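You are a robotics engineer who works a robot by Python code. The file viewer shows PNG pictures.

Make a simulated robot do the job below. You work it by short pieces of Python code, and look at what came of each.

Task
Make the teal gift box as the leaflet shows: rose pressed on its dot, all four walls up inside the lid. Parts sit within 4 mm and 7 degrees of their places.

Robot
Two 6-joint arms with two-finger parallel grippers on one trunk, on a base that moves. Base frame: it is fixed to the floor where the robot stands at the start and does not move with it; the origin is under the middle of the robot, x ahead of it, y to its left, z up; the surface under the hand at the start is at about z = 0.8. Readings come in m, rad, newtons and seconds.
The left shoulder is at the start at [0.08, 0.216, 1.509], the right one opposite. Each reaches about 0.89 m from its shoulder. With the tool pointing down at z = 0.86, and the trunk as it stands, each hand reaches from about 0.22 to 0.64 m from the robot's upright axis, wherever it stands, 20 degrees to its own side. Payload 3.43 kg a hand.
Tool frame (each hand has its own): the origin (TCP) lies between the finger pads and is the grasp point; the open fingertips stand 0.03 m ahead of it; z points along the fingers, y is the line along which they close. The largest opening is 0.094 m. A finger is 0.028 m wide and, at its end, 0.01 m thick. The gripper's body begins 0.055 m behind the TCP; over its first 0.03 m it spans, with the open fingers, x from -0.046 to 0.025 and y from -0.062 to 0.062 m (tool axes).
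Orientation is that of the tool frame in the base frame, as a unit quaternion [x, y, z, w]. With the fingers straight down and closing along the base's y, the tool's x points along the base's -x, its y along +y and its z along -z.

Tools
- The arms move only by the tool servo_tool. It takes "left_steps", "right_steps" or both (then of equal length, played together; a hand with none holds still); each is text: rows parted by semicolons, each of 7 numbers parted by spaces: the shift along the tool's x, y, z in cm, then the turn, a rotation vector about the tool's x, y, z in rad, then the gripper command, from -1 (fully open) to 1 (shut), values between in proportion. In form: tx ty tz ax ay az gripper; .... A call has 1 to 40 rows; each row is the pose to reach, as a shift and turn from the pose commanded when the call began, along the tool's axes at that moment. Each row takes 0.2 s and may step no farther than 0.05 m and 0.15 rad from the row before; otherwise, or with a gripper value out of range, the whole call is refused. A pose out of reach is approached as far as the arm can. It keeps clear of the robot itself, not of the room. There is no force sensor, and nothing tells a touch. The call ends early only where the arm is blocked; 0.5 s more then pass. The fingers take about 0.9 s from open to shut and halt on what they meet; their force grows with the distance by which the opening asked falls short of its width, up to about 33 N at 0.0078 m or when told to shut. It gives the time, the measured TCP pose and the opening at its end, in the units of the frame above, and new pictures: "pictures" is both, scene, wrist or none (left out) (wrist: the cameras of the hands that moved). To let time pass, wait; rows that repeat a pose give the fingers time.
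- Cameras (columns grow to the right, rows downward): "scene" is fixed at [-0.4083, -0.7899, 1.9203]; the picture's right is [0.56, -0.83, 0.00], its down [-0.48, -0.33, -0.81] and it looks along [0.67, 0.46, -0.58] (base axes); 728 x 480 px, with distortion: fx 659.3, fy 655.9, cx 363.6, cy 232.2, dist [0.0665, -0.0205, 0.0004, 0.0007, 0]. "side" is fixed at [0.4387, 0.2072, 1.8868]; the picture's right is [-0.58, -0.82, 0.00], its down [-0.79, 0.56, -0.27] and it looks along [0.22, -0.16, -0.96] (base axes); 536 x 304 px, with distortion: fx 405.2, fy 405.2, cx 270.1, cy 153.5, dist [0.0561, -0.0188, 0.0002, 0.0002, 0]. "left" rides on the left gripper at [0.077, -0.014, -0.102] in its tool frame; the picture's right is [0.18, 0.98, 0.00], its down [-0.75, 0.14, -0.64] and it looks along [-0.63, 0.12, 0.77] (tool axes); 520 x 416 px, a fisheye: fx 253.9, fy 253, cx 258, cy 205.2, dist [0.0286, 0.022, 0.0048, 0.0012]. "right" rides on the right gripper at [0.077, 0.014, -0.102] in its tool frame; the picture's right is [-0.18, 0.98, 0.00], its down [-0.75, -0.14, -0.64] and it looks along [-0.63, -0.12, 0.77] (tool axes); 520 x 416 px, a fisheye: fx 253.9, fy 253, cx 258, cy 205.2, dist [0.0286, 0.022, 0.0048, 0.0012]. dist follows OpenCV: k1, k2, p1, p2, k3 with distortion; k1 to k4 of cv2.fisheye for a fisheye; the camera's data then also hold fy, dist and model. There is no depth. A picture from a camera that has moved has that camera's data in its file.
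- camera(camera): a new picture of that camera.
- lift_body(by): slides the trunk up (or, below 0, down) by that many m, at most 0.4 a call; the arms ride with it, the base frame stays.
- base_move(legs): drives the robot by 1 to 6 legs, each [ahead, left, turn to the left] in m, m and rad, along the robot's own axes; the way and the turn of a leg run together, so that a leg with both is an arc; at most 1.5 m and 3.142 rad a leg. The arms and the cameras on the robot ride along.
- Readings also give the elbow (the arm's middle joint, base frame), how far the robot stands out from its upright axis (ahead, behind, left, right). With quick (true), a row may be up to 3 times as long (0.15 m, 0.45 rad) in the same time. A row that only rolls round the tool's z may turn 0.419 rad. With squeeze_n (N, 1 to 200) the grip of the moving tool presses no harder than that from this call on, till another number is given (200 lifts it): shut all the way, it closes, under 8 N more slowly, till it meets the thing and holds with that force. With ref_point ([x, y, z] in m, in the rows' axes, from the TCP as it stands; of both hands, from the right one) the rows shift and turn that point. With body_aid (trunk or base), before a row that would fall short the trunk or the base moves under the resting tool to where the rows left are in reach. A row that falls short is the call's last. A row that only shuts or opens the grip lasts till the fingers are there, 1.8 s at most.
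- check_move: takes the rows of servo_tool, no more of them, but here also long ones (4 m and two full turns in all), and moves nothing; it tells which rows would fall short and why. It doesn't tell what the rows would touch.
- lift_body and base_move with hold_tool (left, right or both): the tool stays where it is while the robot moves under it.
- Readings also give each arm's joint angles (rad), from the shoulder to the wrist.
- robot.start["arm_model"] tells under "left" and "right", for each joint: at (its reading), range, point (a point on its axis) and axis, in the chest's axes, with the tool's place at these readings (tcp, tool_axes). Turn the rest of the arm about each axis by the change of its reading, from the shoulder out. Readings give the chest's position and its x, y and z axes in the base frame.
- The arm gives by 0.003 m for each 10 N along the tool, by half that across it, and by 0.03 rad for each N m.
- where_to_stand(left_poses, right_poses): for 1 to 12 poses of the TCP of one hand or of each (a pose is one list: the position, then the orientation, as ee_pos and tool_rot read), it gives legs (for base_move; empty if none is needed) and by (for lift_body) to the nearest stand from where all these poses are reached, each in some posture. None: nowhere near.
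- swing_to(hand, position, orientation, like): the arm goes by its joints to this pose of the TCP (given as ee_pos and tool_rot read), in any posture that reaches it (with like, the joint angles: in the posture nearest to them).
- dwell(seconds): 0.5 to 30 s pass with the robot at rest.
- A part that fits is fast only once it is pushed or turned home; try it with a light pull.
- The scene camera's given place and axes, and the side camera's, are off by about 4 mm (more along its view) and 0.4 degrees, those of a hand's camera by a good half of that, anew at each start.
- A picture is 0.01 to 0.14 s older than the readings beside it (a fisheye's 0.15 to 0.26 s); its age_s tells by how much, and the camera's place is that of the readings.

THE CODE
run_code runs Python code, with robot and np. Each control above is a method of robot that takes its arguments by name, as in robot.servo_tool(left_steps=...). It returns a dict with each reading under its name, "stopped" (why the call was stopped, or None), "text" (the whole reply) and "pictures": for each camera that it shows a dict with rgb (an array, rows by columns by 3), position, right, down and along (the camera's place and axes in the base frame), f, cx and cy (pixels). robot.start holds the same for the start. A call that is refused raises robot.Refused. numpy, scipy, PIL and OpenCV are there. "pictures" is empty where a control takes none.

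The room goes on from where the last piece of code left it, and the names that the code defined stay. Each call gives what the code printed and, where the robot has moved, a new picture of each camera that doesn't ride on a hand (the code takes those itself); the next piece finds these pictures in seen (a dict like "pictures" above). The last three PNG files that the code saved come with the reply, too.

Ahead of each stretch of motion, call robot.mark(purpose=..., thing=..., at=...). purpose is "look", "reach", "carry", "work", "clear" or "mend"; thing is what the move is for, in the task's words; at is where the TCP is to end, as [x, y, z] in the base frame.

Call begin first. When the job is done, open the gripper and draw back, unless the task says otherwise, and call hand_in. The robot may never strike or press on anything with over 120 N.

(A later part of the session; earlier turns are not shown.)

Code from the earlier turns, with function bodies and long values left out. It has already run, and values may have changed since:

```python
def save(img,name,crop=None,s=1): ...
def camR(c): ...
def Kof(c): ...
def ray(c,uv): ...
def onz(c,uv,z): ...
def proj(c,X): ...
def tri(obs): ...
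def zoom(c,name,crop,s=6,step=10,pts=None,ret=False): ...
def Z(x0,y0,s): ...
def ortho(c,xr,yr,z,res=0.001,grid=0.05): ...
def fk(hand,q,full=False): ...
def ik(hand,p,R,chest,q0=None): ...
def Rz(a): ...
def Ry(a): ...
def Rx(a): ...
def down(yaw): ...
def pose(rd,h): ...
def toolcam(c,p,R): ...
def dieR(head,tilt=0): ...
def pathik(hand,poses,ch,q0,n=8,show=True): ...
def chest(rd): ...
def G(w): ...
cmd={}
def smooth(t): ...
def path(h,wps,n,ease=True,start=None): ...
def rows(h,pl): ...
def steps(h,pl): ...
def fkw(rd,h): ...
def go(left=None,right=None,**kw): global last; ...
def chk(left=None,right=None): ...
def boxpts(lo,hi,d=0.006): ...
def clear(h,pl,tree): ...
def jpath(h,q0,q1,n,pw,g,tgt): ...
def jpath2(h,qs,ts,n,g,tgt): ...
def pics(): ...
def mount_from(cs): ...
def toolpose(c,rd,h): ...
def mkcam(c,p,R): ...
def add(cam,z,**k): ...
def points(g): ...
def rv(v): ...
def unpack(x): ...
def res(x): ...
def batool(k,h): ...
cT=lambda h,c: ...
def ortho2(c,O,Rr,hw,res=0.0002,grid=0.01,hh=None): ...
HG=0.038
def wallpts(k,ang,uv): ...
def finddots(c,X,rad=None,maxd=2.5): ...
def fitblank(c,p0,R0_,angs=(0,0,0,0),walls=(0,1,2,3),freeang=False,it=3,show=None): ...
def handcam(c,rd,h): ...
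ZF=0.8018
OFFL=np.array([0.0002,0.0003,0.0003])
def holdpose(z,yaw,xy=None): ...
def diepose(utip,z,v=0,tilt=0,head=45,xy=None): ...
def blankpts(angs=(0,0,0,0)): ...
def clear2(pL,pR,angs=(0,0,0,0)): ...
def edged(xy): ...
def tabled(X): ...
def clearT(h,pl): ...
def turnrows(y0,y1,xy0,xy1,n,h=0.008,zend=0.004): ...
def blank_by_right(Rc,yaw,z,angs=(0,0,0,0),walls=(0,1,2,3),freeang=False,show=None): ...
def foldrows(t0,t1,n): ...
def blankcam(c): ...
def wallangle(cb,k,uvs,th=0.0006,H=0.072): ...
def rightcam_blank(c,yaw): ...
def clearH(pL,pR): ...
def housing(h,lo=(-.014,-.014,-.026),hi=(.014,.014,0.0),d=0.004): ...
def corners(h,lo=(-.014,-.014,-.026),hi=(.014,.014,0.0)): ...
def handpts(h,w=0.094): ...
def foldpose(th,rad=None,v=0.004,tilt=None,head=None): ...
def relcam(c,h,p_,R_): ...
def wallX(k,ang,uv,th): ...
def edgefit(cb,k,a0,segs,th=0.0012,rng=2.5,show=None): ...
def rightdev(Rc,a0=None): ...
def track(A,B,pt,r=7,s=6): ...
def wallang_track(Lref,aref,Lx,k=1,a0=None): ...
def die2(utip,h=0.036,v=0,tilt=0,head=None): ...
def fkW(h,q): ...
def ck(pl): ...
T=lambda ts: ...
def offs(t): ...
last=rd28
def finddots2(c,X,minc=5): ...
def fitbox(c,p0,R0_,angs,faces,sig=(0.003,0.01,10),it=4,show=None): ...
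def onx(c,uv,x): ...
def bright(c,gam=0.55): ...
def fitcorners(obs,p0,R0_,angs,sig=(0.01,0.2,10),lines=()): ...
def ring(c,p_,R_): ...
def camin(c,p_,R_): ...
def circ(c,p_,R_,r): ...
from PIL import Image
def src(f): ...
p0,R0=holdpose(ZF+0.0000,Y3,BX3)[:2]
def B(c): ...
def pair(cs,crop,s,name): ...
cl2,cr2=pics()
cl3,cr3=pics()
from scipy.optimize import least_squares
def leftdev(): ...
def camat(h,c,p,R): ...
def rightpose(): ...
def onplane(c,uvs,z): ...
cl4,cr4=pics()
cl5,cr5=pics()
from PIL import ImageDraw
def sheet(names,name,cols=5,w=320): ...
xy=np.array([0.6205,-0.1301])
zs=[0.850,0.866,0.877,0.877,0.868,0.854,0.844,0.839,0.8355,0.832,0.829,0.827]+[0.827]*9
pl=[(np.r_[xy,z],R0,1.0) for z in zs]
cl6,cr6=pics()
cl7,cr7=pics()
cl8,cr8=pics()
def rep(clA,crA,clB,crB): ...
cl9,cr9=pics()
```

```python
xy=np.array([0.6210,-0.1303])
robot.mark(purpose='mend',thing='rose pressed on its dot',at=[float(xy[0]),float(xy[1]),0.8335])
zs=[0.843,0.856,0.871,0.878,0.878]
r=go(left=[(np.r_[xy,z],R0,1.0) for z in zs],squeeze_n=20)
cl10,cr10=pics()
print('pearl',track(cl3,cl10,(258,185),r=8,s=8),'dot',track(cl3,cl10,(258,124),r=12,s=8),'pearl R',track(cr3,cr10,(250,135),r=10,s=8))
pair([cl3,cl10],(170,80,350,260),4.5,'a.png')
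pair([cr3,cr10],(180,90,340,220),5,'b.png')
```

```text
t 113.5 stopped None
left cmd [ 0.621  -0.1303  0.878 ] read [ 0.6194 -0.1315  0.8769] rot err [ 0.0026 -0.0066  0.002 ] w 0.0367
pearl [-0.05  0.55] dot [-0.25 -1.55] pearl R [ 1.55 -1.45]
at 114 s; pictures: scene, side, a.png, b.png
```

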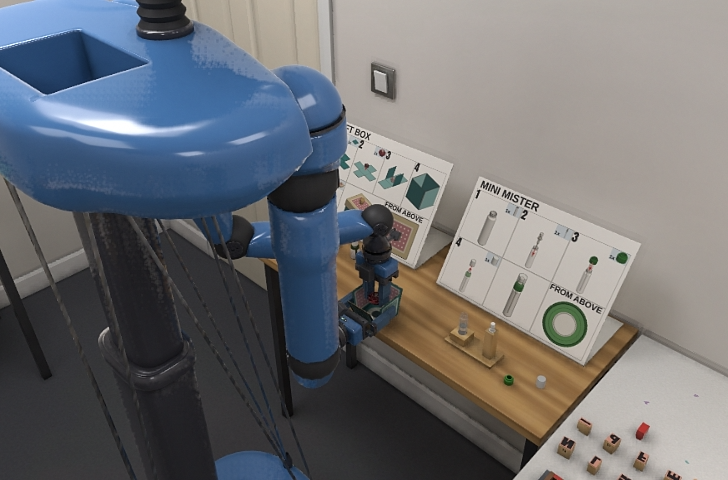

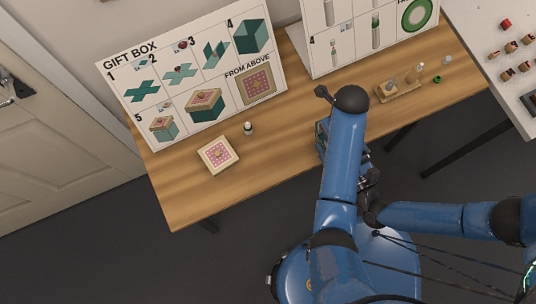

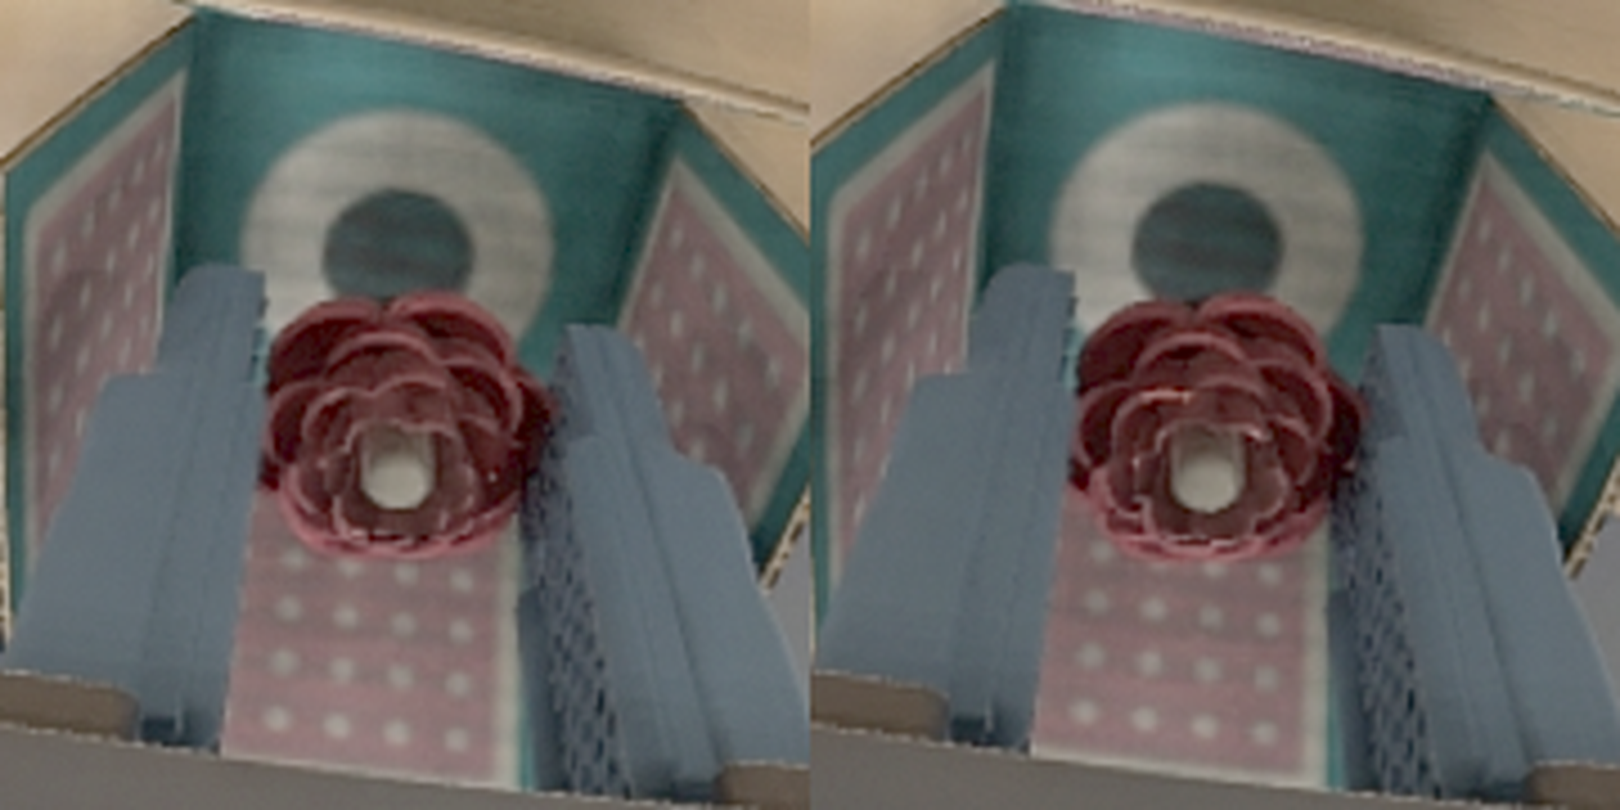

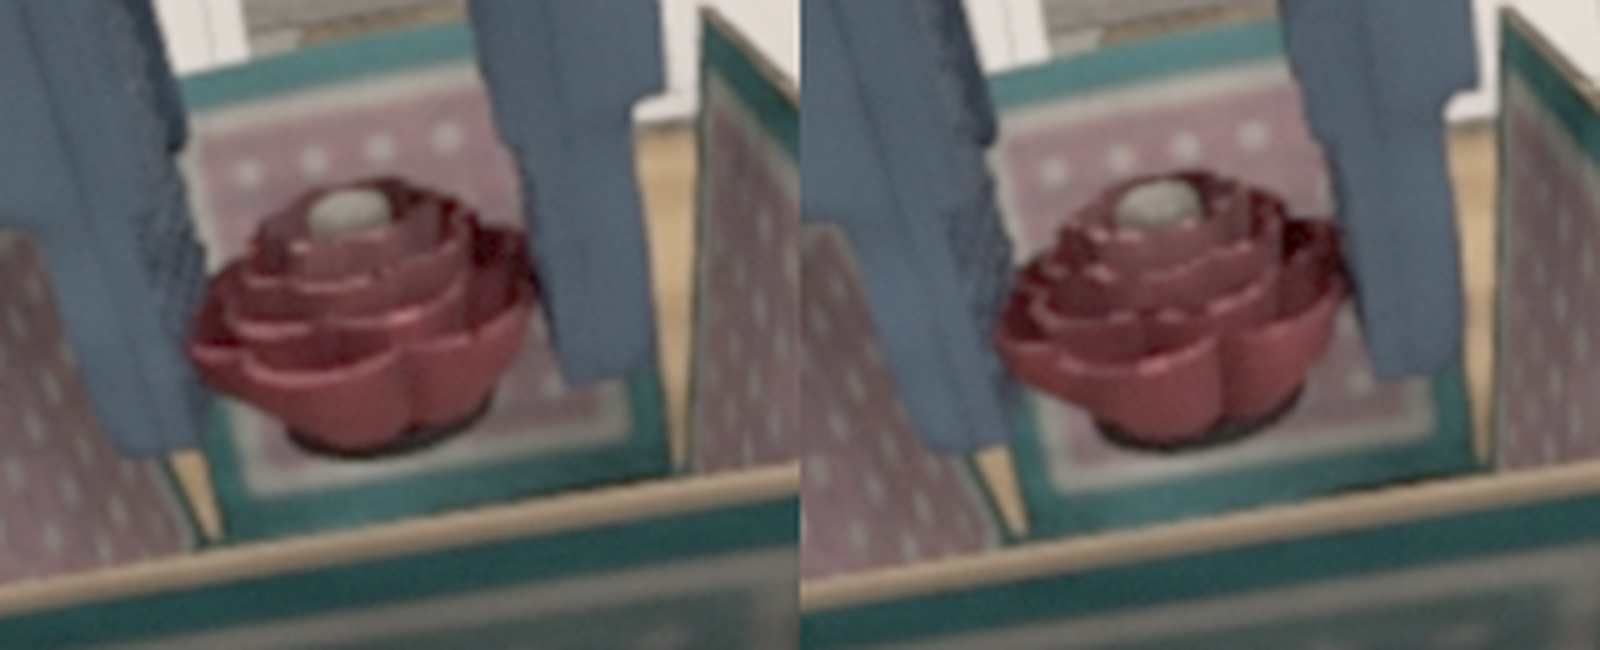

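```python
def crops(cs,crop,s,name,cols=4):
    x0,y0,x1,y1=crop; ims=[]
    for n in cs:
        im=Image.fromarray(B(globals()[n])[y0:y1,x0:x1]).resize((int((x1-x0)*s),int((y1-y0)*s)),Image.LANCZOS)
        d=ImageDraw.Draw(im); d.text((3,3),n,fill=(255,255,0))
        for v in (124,185): d.line([(0,(v+.5-y0)*s),(30,(v+.5-y0)*s)],fill=(255,255,0)); d.line([((x1-x0)*s-30,(v+.5-y0)*s),((x1-x0)*s,(v+.5-y0)*s)],fill=(255,255,0))
        d.line([((258.5-x0)*s,0),((258.5-x0)*s,25)],fill=(255,255,0))
        ims.append(np.array(im))
    while len(ims)%cols: ims.append(np.zeros_like(ims[0]))
    Image.fromarray(np.vstack([np.hstack(ims[i:i+cols]) for i in range(0,len(ims),cols)])).save(name)
crops(['L6','L11','L22','L25','L29','cl1','cl4','cl8'],(205,110,315,220),4,'a.png')
```

```text
at 114 s; pictures: a.png
```

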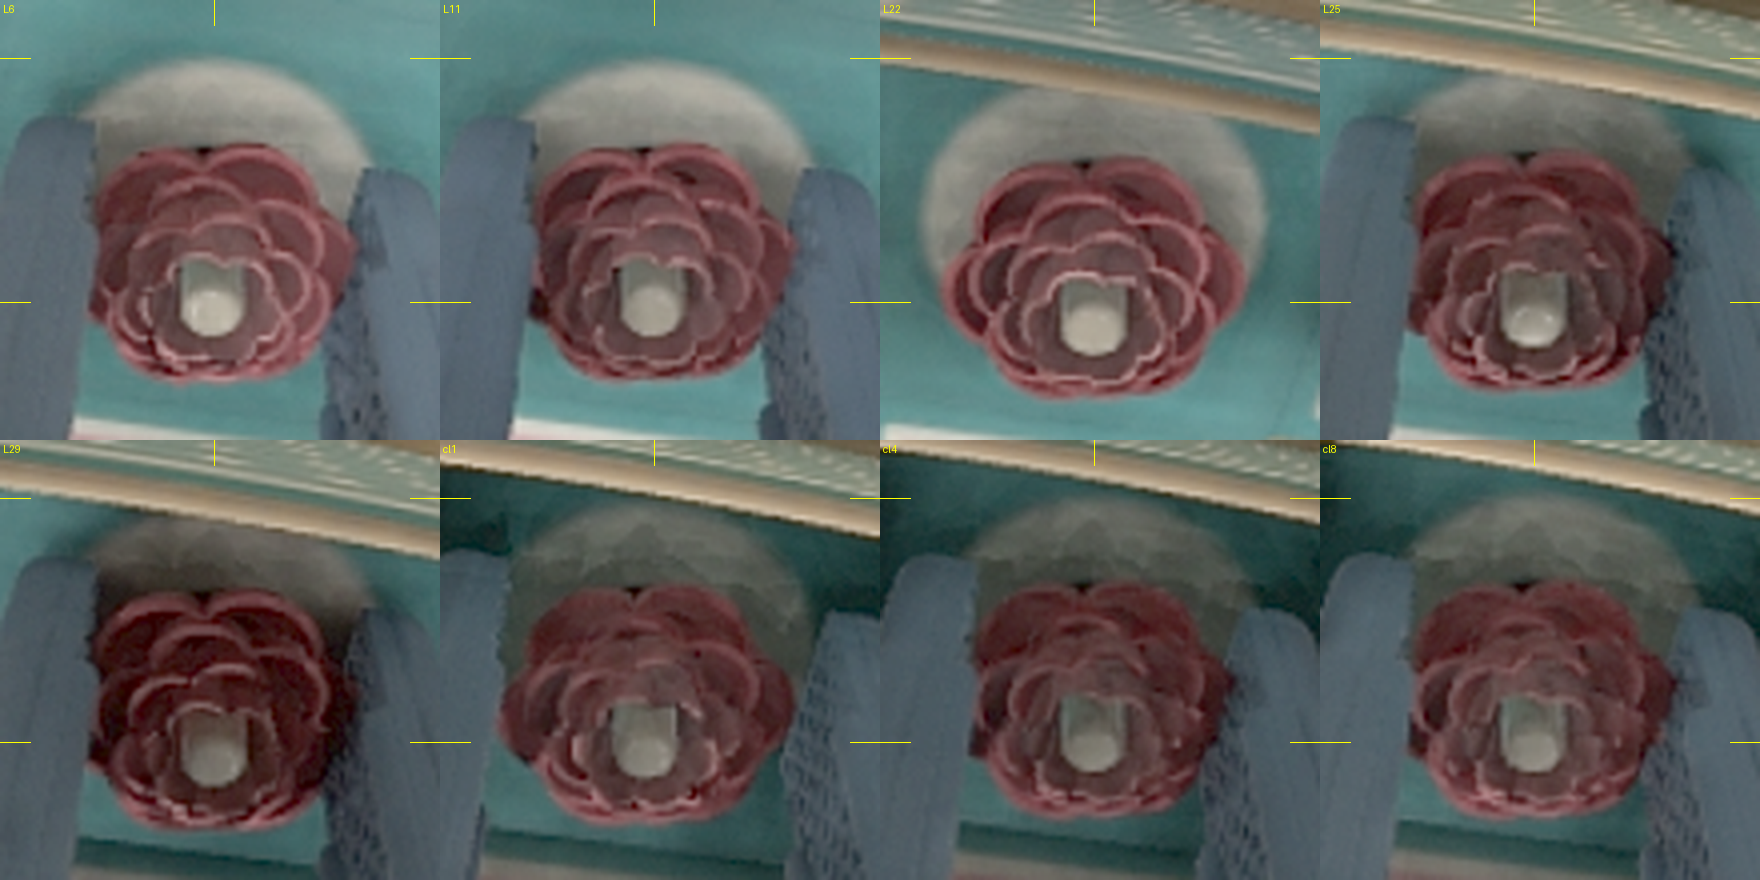

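```python
xy=np.array([0.6220,-0.1304])
robot.mark(purpose='work',thing='rose pressed on its dot',at=[float(xy[0]),float(xy[1]),0.830])
zs=[0.870,0.857,0.845,0.8385,0.835,0.832,0.830,0.830,0.830,0.830,0.830,0.830,0.832,0.834,0.834]
r=go(left=[(np.r_[xy,z],R0,1.0) for z in zs])
cl11,cr11=pics()
g43=G(0.0435)
r=go(left=[(np.r_[xy,0.834],R0,g43),(np.r_[xy,0.835],R0,g43),(np.r_[xy,0.835],R0,g43)])
cl12,cr12=pics()
rep(cl8,cr8,cl11,cr11); rep(cl11,cr11,cl12,cr12)
crops(['cl8','cl11','cl12'],(180,90,340,250),3.7,'a.png',cols=3)
```

```text
t 116.6 stopped None
left cmd [ 0.622  -0.1304  0.834 ] read [ 0.6218 -0.1304  0.8366] rot err [ 0.0025 -0.0086  0.0021] w 0.0367
t 117.9 stopped None
left cmd [ 0.622  -0.1304  0.835 ] read [ 0.6222 -0.131   0.8346] rot err [ 0.0025 -0.0086  0.0021] w 0.0438
 L pearl [-0.25  0.45] L neardots [-0.35  2.45] L fingerR [0.15 0.95]
 R screws [ 1.15 -0.15] [-1.75  0.45] nearL [ 0.05 -0.85] nearR [-0.75 -0.75] far [-0.15 -0.35]
 L pearl [-0.85 -0.35] L neardots [-0.45  0.65] L fingerR [ 1.85 -1.65]
 R screws [0.55 5.75] [2.35 6.05] nearL [-1.25 -0.55] nearR [-1.25 -1.25] far [-1.35 -0.55]
at 118 s; pictures: scene, side, a.png
```

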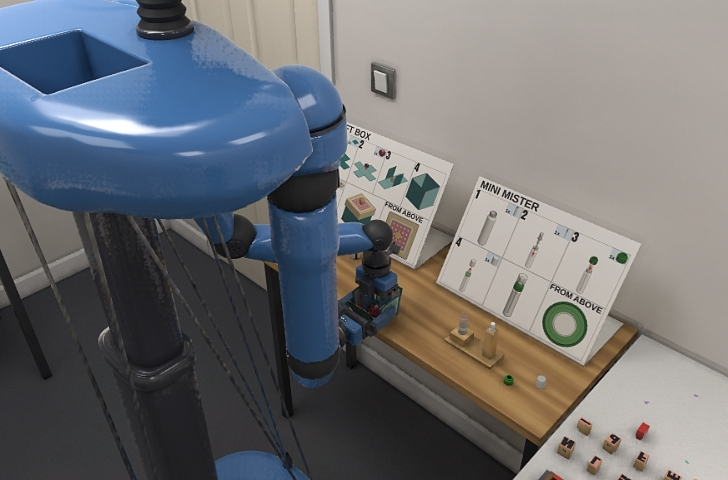

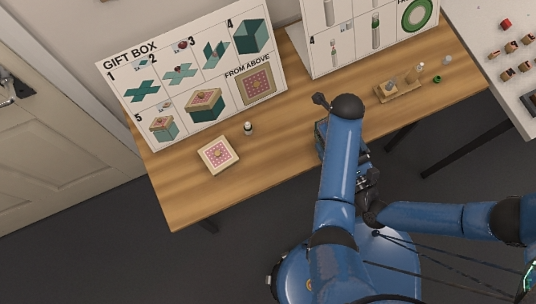

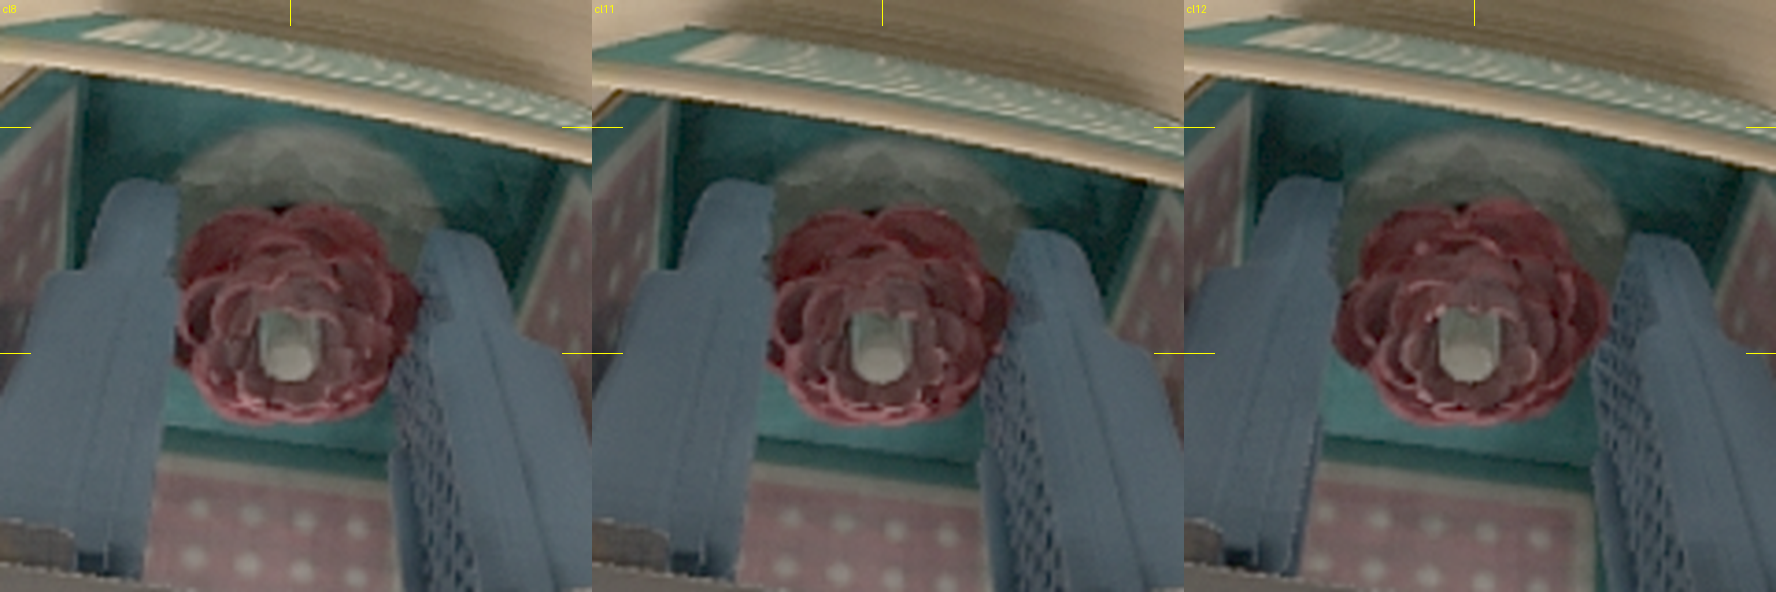

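```python
ty=R0[:,1].copy(); ty[2]=0
pc=np.r_[xy,0.836]
robot.mark(purpose='work',thing='rose: light try sideways',at=[float(x) for x in pc+ty*0.0047])
pl=[(pc+ty*d,R0,g43) for d in (0.0015,0.0028,0.0038,0.0047,0.0047,0.0047)]
r=go(left=pl)
cl13,cr13=pics()
rep(cl12,cr12,cl13,cr13)
print('ring',track(cl12,cl13,(256,130),r=10,s=8),'R pearl',track(cr12,cr13,(264,190),r=6,s=8))
crops(['cl12','cl13'],(170,90,350,250),4.8,'a.png',cols=2)
pair([cr12,cr13],(100,20,420,280),2.5,'b.png')
```

```text
t 119.2 stopped None
left cmd [ 0.6213 -0.135   0.836 ] read [ 0.6208 -0.1352  0.8349] rot err [ 0.0025 -0.0086  0.0021] w 0.0438
 L pearl [-3.75 -1.35] L neardots [-3.55 -1.35] L fingerR [0.35 0.25]
 R screws [ 8.45 -4.65] [10.75 -3.35] nearL [ 5.35 -1.35] nearR [ 5.55 -0.65] far [ 3.55 -0.65]
ring [-2.65 -1.35] R pearl [ 4.45 -0.65]
at 119 s; pictures: scene, side, a.png, b.png
```

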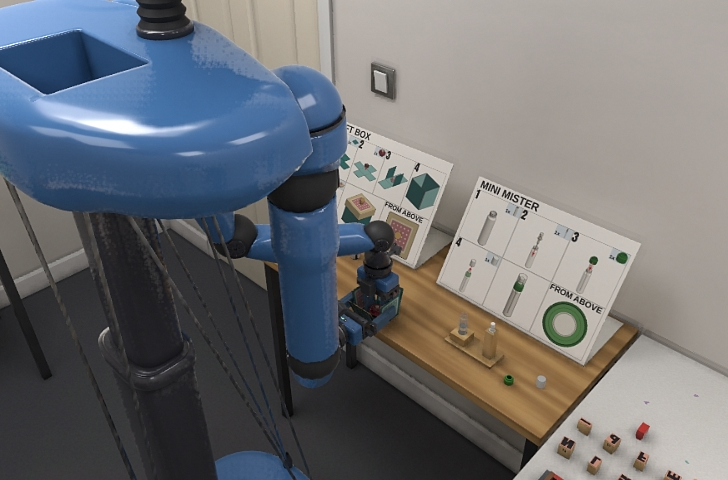

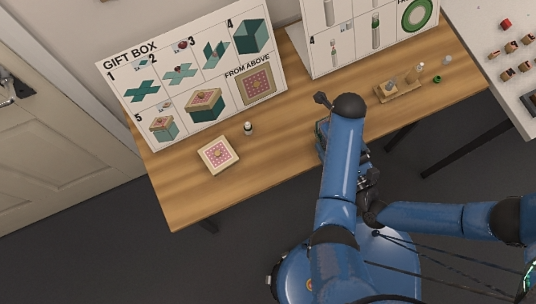

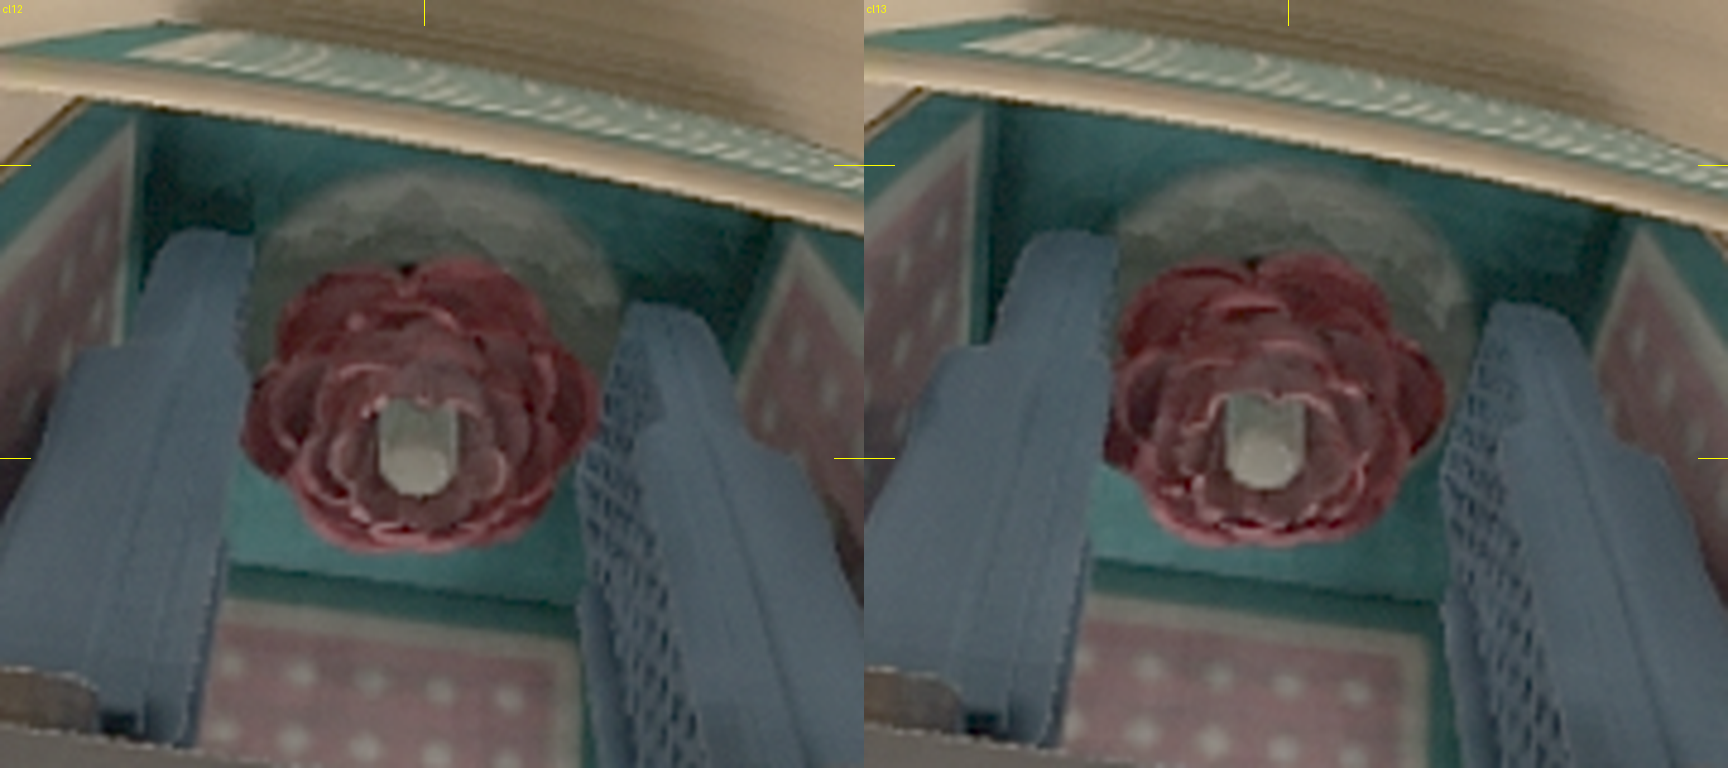

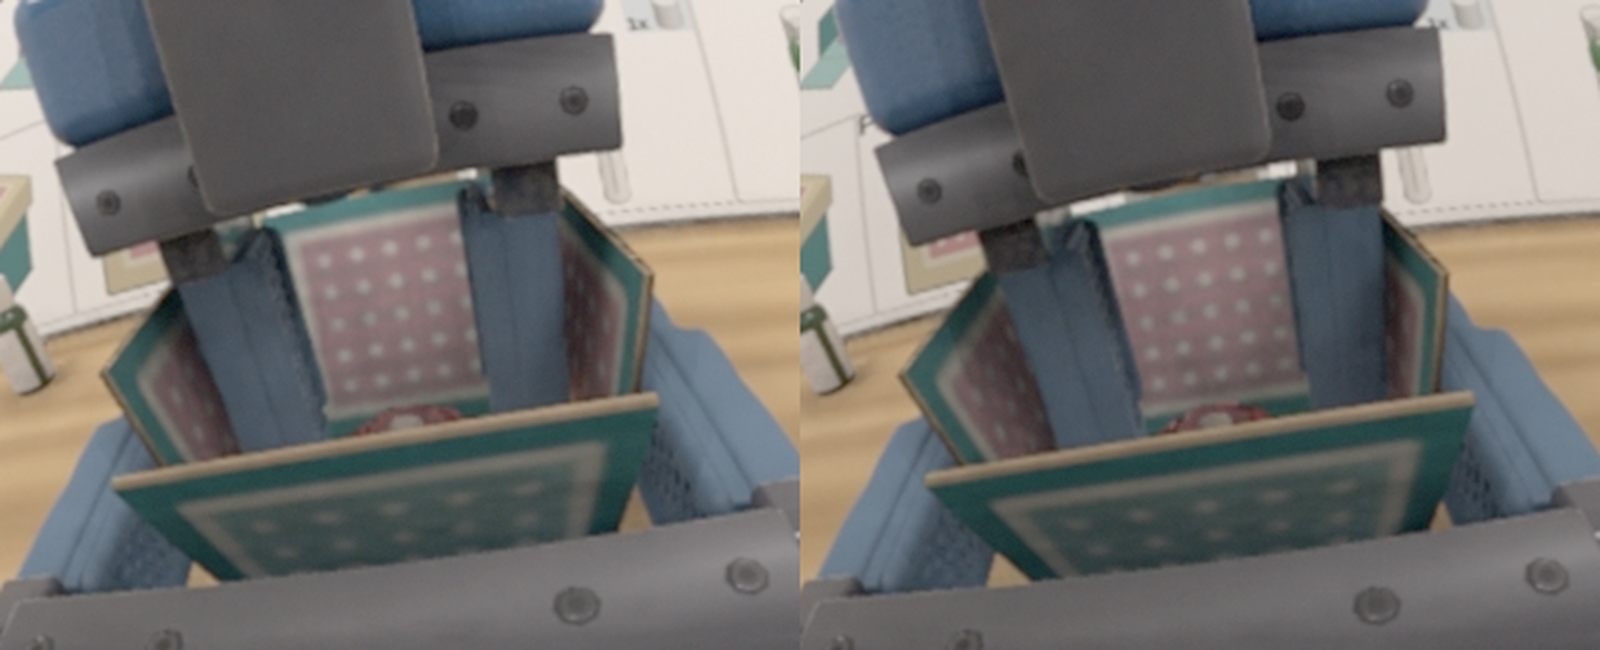

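```python
p_=pc+ty*0.0014
robot.mark(purpose='reach',thing='box floor, to hold it down',at=[float(x) for x in p_])
r=go(left=[(pc+ty*0.003,R0,g43),(p_,R0,g43),(p_,R0,g43),(p_,R0,g43)])
cl14,cr14=pics()
rep(cl13,cr13,cl14,cr14)
zoom(bright(cr14),'a.png',(60,60,440,300),s=4.5,step=20)
zoom(bright(cl14),'b.png',(110,70,430,280),s=5,step=20)
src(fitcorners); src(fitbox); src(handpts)
print(fitcorners.__doc__, fitbox.__doc__)
```

```text
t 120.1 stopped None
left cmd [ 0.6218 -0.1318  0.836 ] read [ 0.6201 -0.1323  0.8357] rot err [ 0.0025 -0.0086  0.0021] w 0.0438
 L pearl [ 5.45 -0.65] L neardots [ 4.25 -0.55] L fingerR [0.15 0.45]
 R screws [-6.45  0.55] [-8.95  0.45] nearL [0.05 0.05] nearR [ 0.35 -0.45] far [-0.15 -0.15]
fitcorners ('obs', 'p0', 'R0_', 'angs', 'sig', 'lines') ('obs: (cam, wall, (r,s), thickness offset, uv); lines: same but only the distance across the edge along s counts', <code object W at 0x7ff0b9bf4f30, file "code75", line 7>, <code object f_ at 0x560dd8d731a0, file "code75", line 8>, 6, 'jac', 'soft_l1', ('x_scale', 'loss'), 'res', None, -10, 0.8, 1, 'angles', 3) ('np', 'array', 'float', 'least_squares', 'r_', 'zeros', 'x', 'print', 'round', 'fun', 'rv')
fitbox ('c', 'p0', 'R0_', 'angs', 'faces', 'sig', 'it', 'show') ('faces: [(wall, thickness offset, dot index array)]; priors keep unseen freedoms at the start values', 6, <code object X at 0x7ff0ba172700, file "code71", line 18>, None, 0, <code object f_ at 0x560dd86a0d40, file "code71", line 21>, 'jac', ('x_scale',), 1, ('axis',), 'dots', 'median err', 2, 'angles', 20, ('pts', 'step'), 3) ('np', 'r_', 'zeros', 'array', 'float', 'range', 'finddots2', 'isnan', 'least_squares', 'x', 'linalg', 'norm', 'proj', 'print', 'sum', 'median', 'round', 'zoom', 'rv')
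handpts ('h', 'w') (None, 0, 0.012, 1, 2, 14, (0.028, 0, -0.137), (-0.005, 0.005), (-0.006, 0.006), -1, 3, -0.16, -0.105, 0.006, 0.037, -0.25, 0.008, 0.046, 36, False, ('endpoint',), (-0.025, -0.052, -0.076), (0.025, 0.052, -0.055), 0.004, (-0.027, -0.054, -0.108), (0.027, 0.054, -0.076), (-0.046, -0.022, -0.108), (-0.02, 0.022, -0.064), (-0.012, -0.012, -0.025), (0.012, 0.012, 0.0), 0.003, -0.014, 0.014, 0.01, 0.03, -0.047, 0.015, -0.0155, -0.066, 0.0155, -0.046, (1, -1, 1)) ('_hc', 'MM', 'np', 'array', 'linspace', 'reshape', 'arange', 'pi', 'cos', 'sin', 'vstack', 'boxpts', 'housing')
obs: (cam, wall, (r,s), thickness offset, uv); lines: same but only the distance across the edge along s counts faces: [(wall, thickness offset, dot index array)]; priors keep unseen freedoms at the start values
at 120 s; pictures: scene, side, a.png, b.png
```

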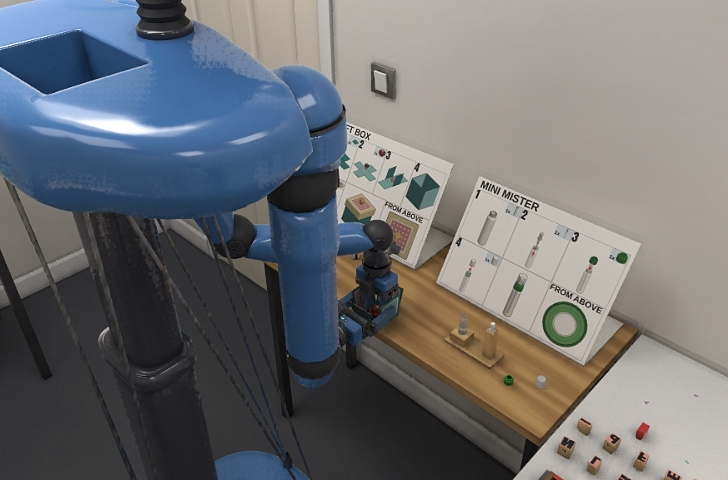

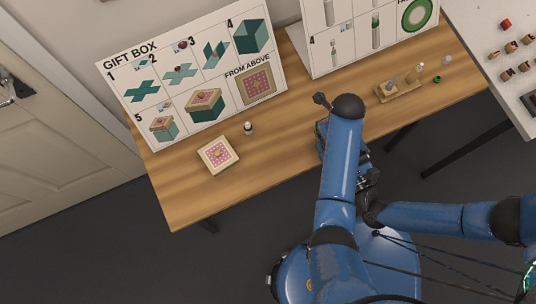

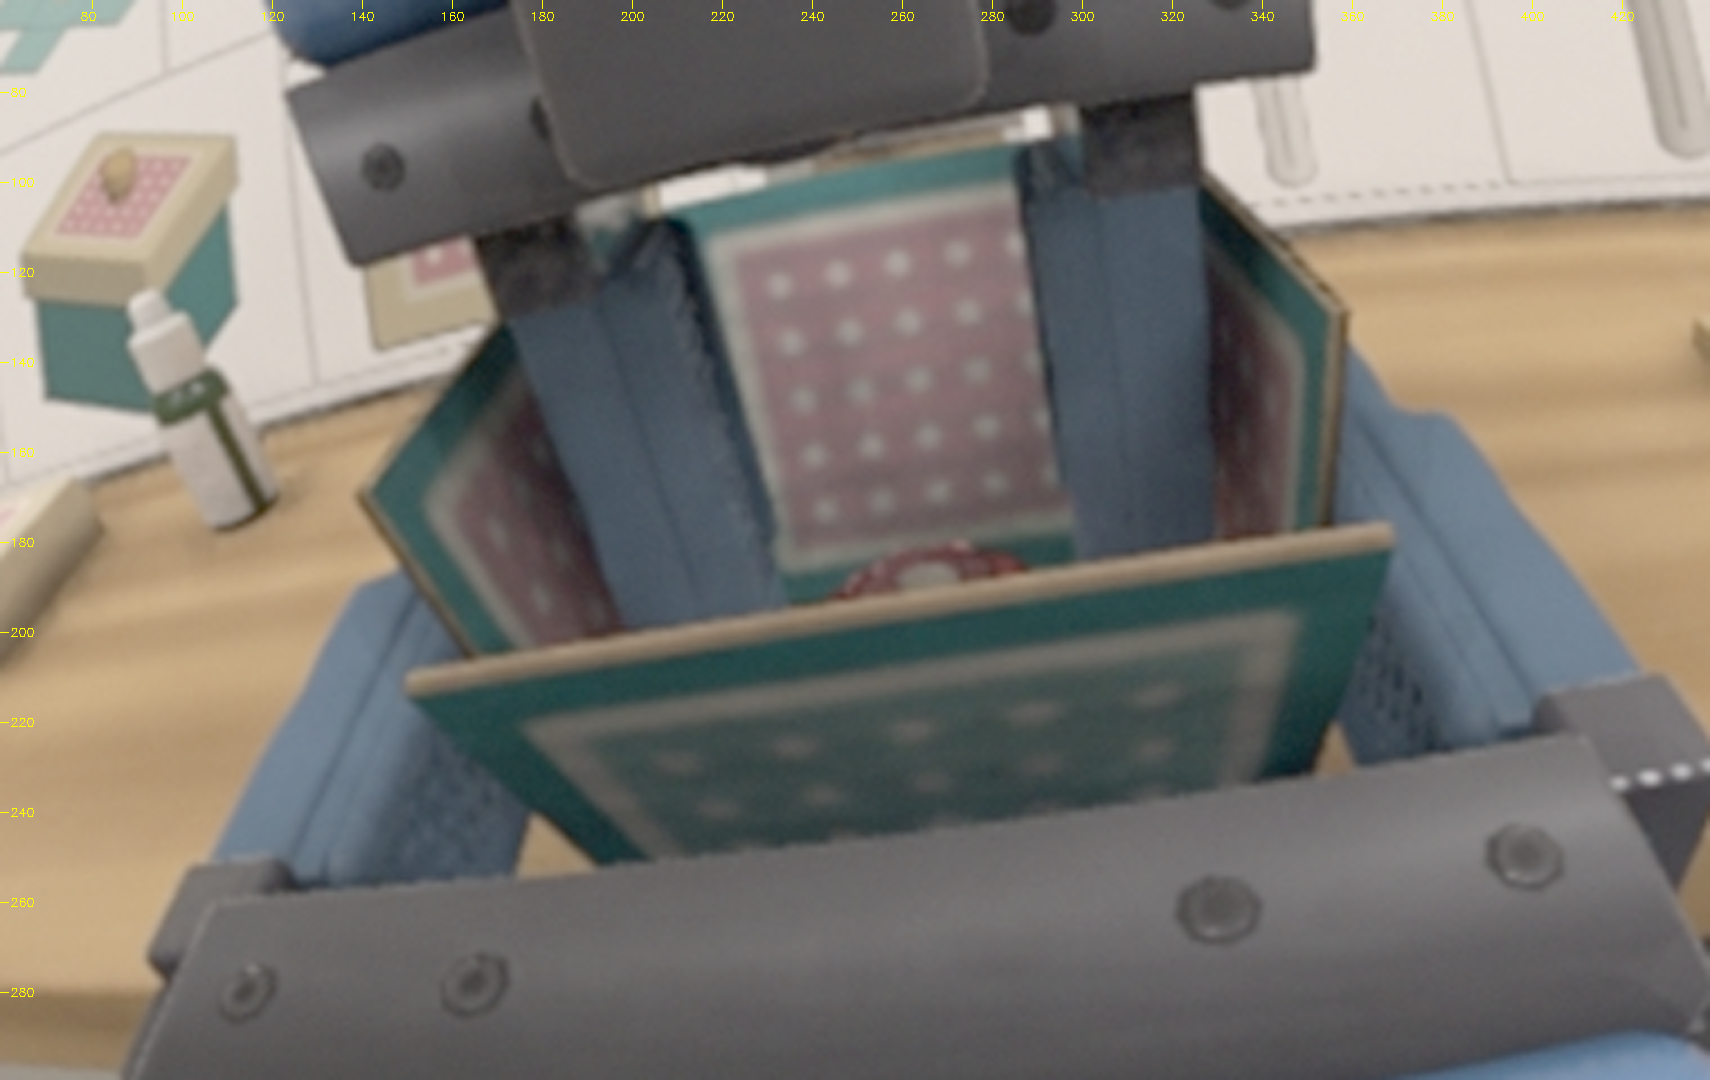

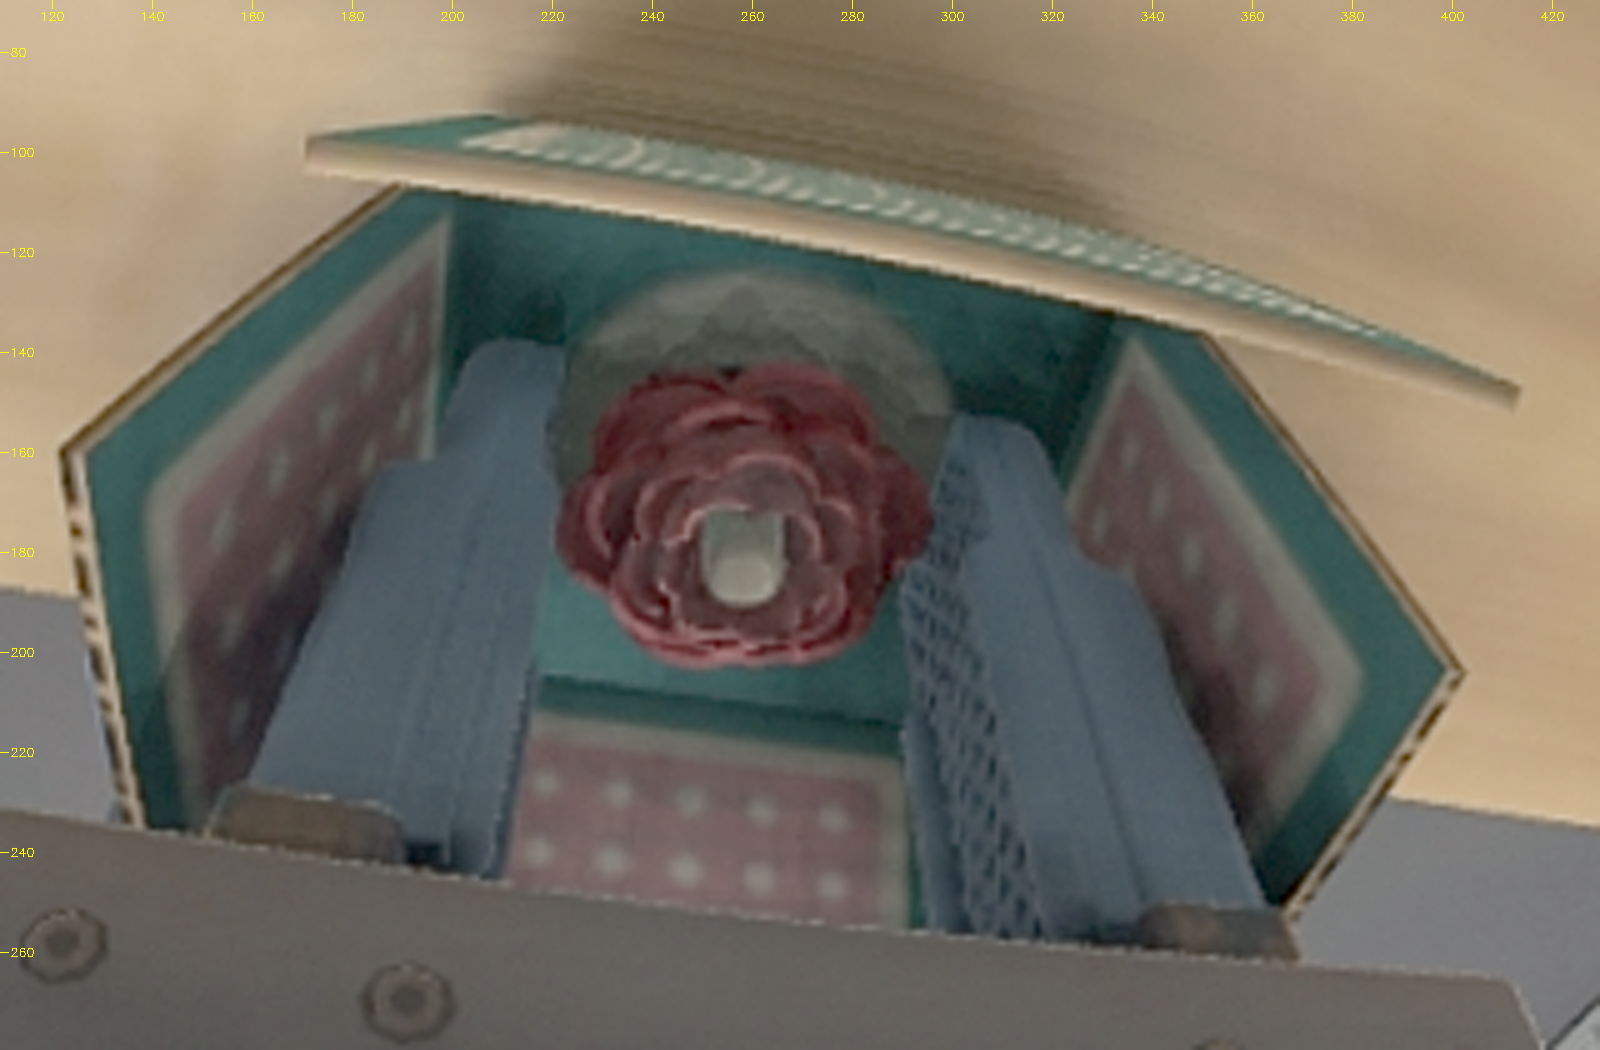

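```python
from scipy.spatial.transform import Rotation as Rot
def boxR(psi): return Rot.from_euler('z',psi,degrees=True).as_matrix()
def wallp(w,ang,r,s,t=0.0006):
    "w in near,far,left,right ; s along +v (near/far) or +u (sides)"
    a=np.radians(ang); out=HG+r*np.cos(a)+t*np.sin(a); z=r*np.sin(a)-t*np.cos(a)
    return {'near':np.array([-out,s,z]),'far':np.array([out,s,z]),'left':np.array([s,out,z]),'right':np.array([s,-out,z])}[w]
WN=['near','far','left','right']
def readpose(h,rd=None):
    rd=rd or last
    return np.array(rd[h+'_ee_pos']),Rot.from_quat(rd[h+'_tool_rot']).as_matrix()
def fitB(obs,x0,sigz=0.001,H=0.072,W=0.036,verbose=True,free=None):
    def f(x):
        R=boxR(x[3]); o=x[:3]; res=[]
        for c,w,r,s,uv in obs:
            res+=list(proj(c,o+R@wallp(w,x[4+WN.index(w)],r*H,s*W))[0]-np.array(uv))
        res+=[(x[2]-ZF)/sigz*0.5]+list((x[4:]-np.array(x0[4:]))/10*0.5)+list((x[:2]-np.array(x0[:2]))/0.02*0.5)
        return np.array(res)
    s=least_squares(f,x0,x_scale=[1e-3]*3+[1]*5)
    if verbose: print('box',np.round(s.x[:3],4),'psi %.1f'%s.x[3],dict(zip(WN,np.round(s.x[4:],1))),'res',np.round(s.fun[:2*len(obs)],1))
    return s.x
pR,RR=rightpose(); cRw=camat('right',cr14,pR,RR)
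pL=cmd['left'][0]-OFFL; RL=cmd['left'][1]@Rot.from_rotvec([0.0025,-0.0086,0.0021]).as_matrix()
cLw=camat('left',cl14,pL,RL)
oR=[(cRw,'near',1,1,(150.0,211.6)),(cRw,'near',1,-1,(368.8,178.2)),(cRw,'left',1,-1,(140,170)),(cRw,'right',1,-1,(358.3,130))]
oL=[(cLw,'far',1,1,(171,100.2)),(cLw,'far',1,-1,(413.3,149)),(cLw,'left',1,1,(124,160.3)),(cLw,'right',1,1,(400.7,204))]
x0=[0.619,-0.134,ZF,-8.4,68.4,76,84,84]
xr=fitB(oR,x0); xl=fitB(oL,x0); xb=fitB(oR+oL,x0)
for x in (xr,xl,xb): print('in right tool',RR.T@(x[:3]-pR),' in left tool',RL.T@(x[:3]-pL))
print('right heading',np.degrees(np.arctan2(RR[1,2],RR[0,2])), 'tip', pR+RR[:,2]*0.03)
print(last['right_ee_pos'],pR, Rot.from_matrix(RR.T@readpose('right')[1]).as_rotvec())
```

```text
box [ 0.6166 -0.1352  0.8009] psi -9.1 {'near': np.float64(69.9), 'far': np.float64(76.0), 'left': np.float64(80.9), 'right': np.float64(87.4)} res [-0.1 -0.   0.   0.   0.   0.  -0.  -0.1]
box [ 0.6217 -0.1352  0.8017] psi -9.1 {'near': np.float64(68.4), 'far': np.float64(76.0), 'left': np.float64(80.3), 'right': np.float64(87.5)} res [ 0.  -0.1 -0.   0.2 -0.   0.2  0.  -0.2]
box [ 0.6203 -0.1354  0.8005] psi -8.9 {'near': np.float64(68.1), 'far': np.float64(75.3), 'left': np.float64(79.2), 'right': np.float64(86.3)} res [ 2.4  0.4 -2.3  0.8 -0.6 -1.3 -0.5 -2.6  2.3  0.4 -2.4 -1.  -0.4  1.5  0.4  0.6]
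in right tool [-0.0401  0.003   0.0197]  in left tool [-0.0036  0.0035  0.0349]
in right tool [-0.0394  0.0022  0.0248]  in left tool [0.0014 0.0027 0.034 ]
in right tool [-0.0407  0.0026  0.0233]  in left tool [-0.      0.0031  0.0353]
right heading -9.694049583144304 tip [ 0.6258 -0.1337  0.8413]
[0.5972, -0.1272, 0.84] [ 0.5962 -0.1286  0.8402] [0.0049 0.0035 0.0013]
at 120 s; pictures: none, as the robot has not moved
```

```python
def fitB2(obs,x0,sigz=0.0007,verbose=True,dims=(0.036,0.072),sd=(0.002,0.001)):
    def f(x):
        R=boxR(x[3]); o=x[:3]; res=[]
        for c,w,r,s,uv in obs:
            res+=list(proj(c,o+R@wallp(w,x[4+WN.index(w)],r*x[9],s*x[8]))[0]-np.array(uv))
        res+=[(x[2]-ZF)/sigz*0.5]+list((x[4:8]-np.array(x0[4:8]))/10*0.5)+list((x[:2]-np.array(x0[:2]))/0.02*0.5)+[(x[8]-dims[0])/sd[0]*.5,(x[9]-dims[1])/sd[1]*.5]
        return np.array(res)
    s=least_squares(f,list(x0[:8])+list(dims),x_scale=[1e-3]*3+[1]*5+[1e-3]*2)
    if verbose: print('box',np.round(s.x[:3],4),'psi %.1f'%s.x[3],np.round(s.x[4:8],1),'W,H',np.round(s.x[8:],4),'res',np.round(s.fun[:2*len(obs)],1))
    return s.x
xb=fitB2(oR+oL,x0)
def boxlines(x,n=12):
    R=boxR(x[3]); o=x[:3]; P=[]
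    for i,w in enumerate(WN):
        for t in np.linspace(0,1,n):
            P+=[wallp(w,x[4+i],x[9],(2*t-1)*x[8]),wallp(w,x[4+i],t*x[9],x[8]),wallp(w,x[4+i],t*x[9],-x[8]),wallp(w,x[4+i],0,(2*t-1)*x[8],0)]
    return o+np.array(P)@R.T
zoom(bright(cr14),'a.png',(100,60,420,280),s=5,step=20,pts=proj(cRw,boxlines(xb)))
rg=xb[:3]+np.array([[np.cos(a)*0.0262,np.sin(a)*0.0262,0] for a in np.linspace(0,6.28,40)])
zoom(bright(cl14),'b.png',(110,70,430,280),s=5,step=20,pts=proj(cLw,np.vstack([boxlines(xb),rg])))
```

```text
box [ 0.6197 -0.1354  0.8013] psi -9.1 [68.5 74.7 79.3 86.6] W,H [0.0369 0.0711] res [ 0.1  0.   0.1 -0.1 -1.1  0.3 -0.2 -0.8  0.1 -0.1 -0.4  0.   0.8 -0.   0.2 -0.3]
at 120 s; pictures: a.png, b.png
```

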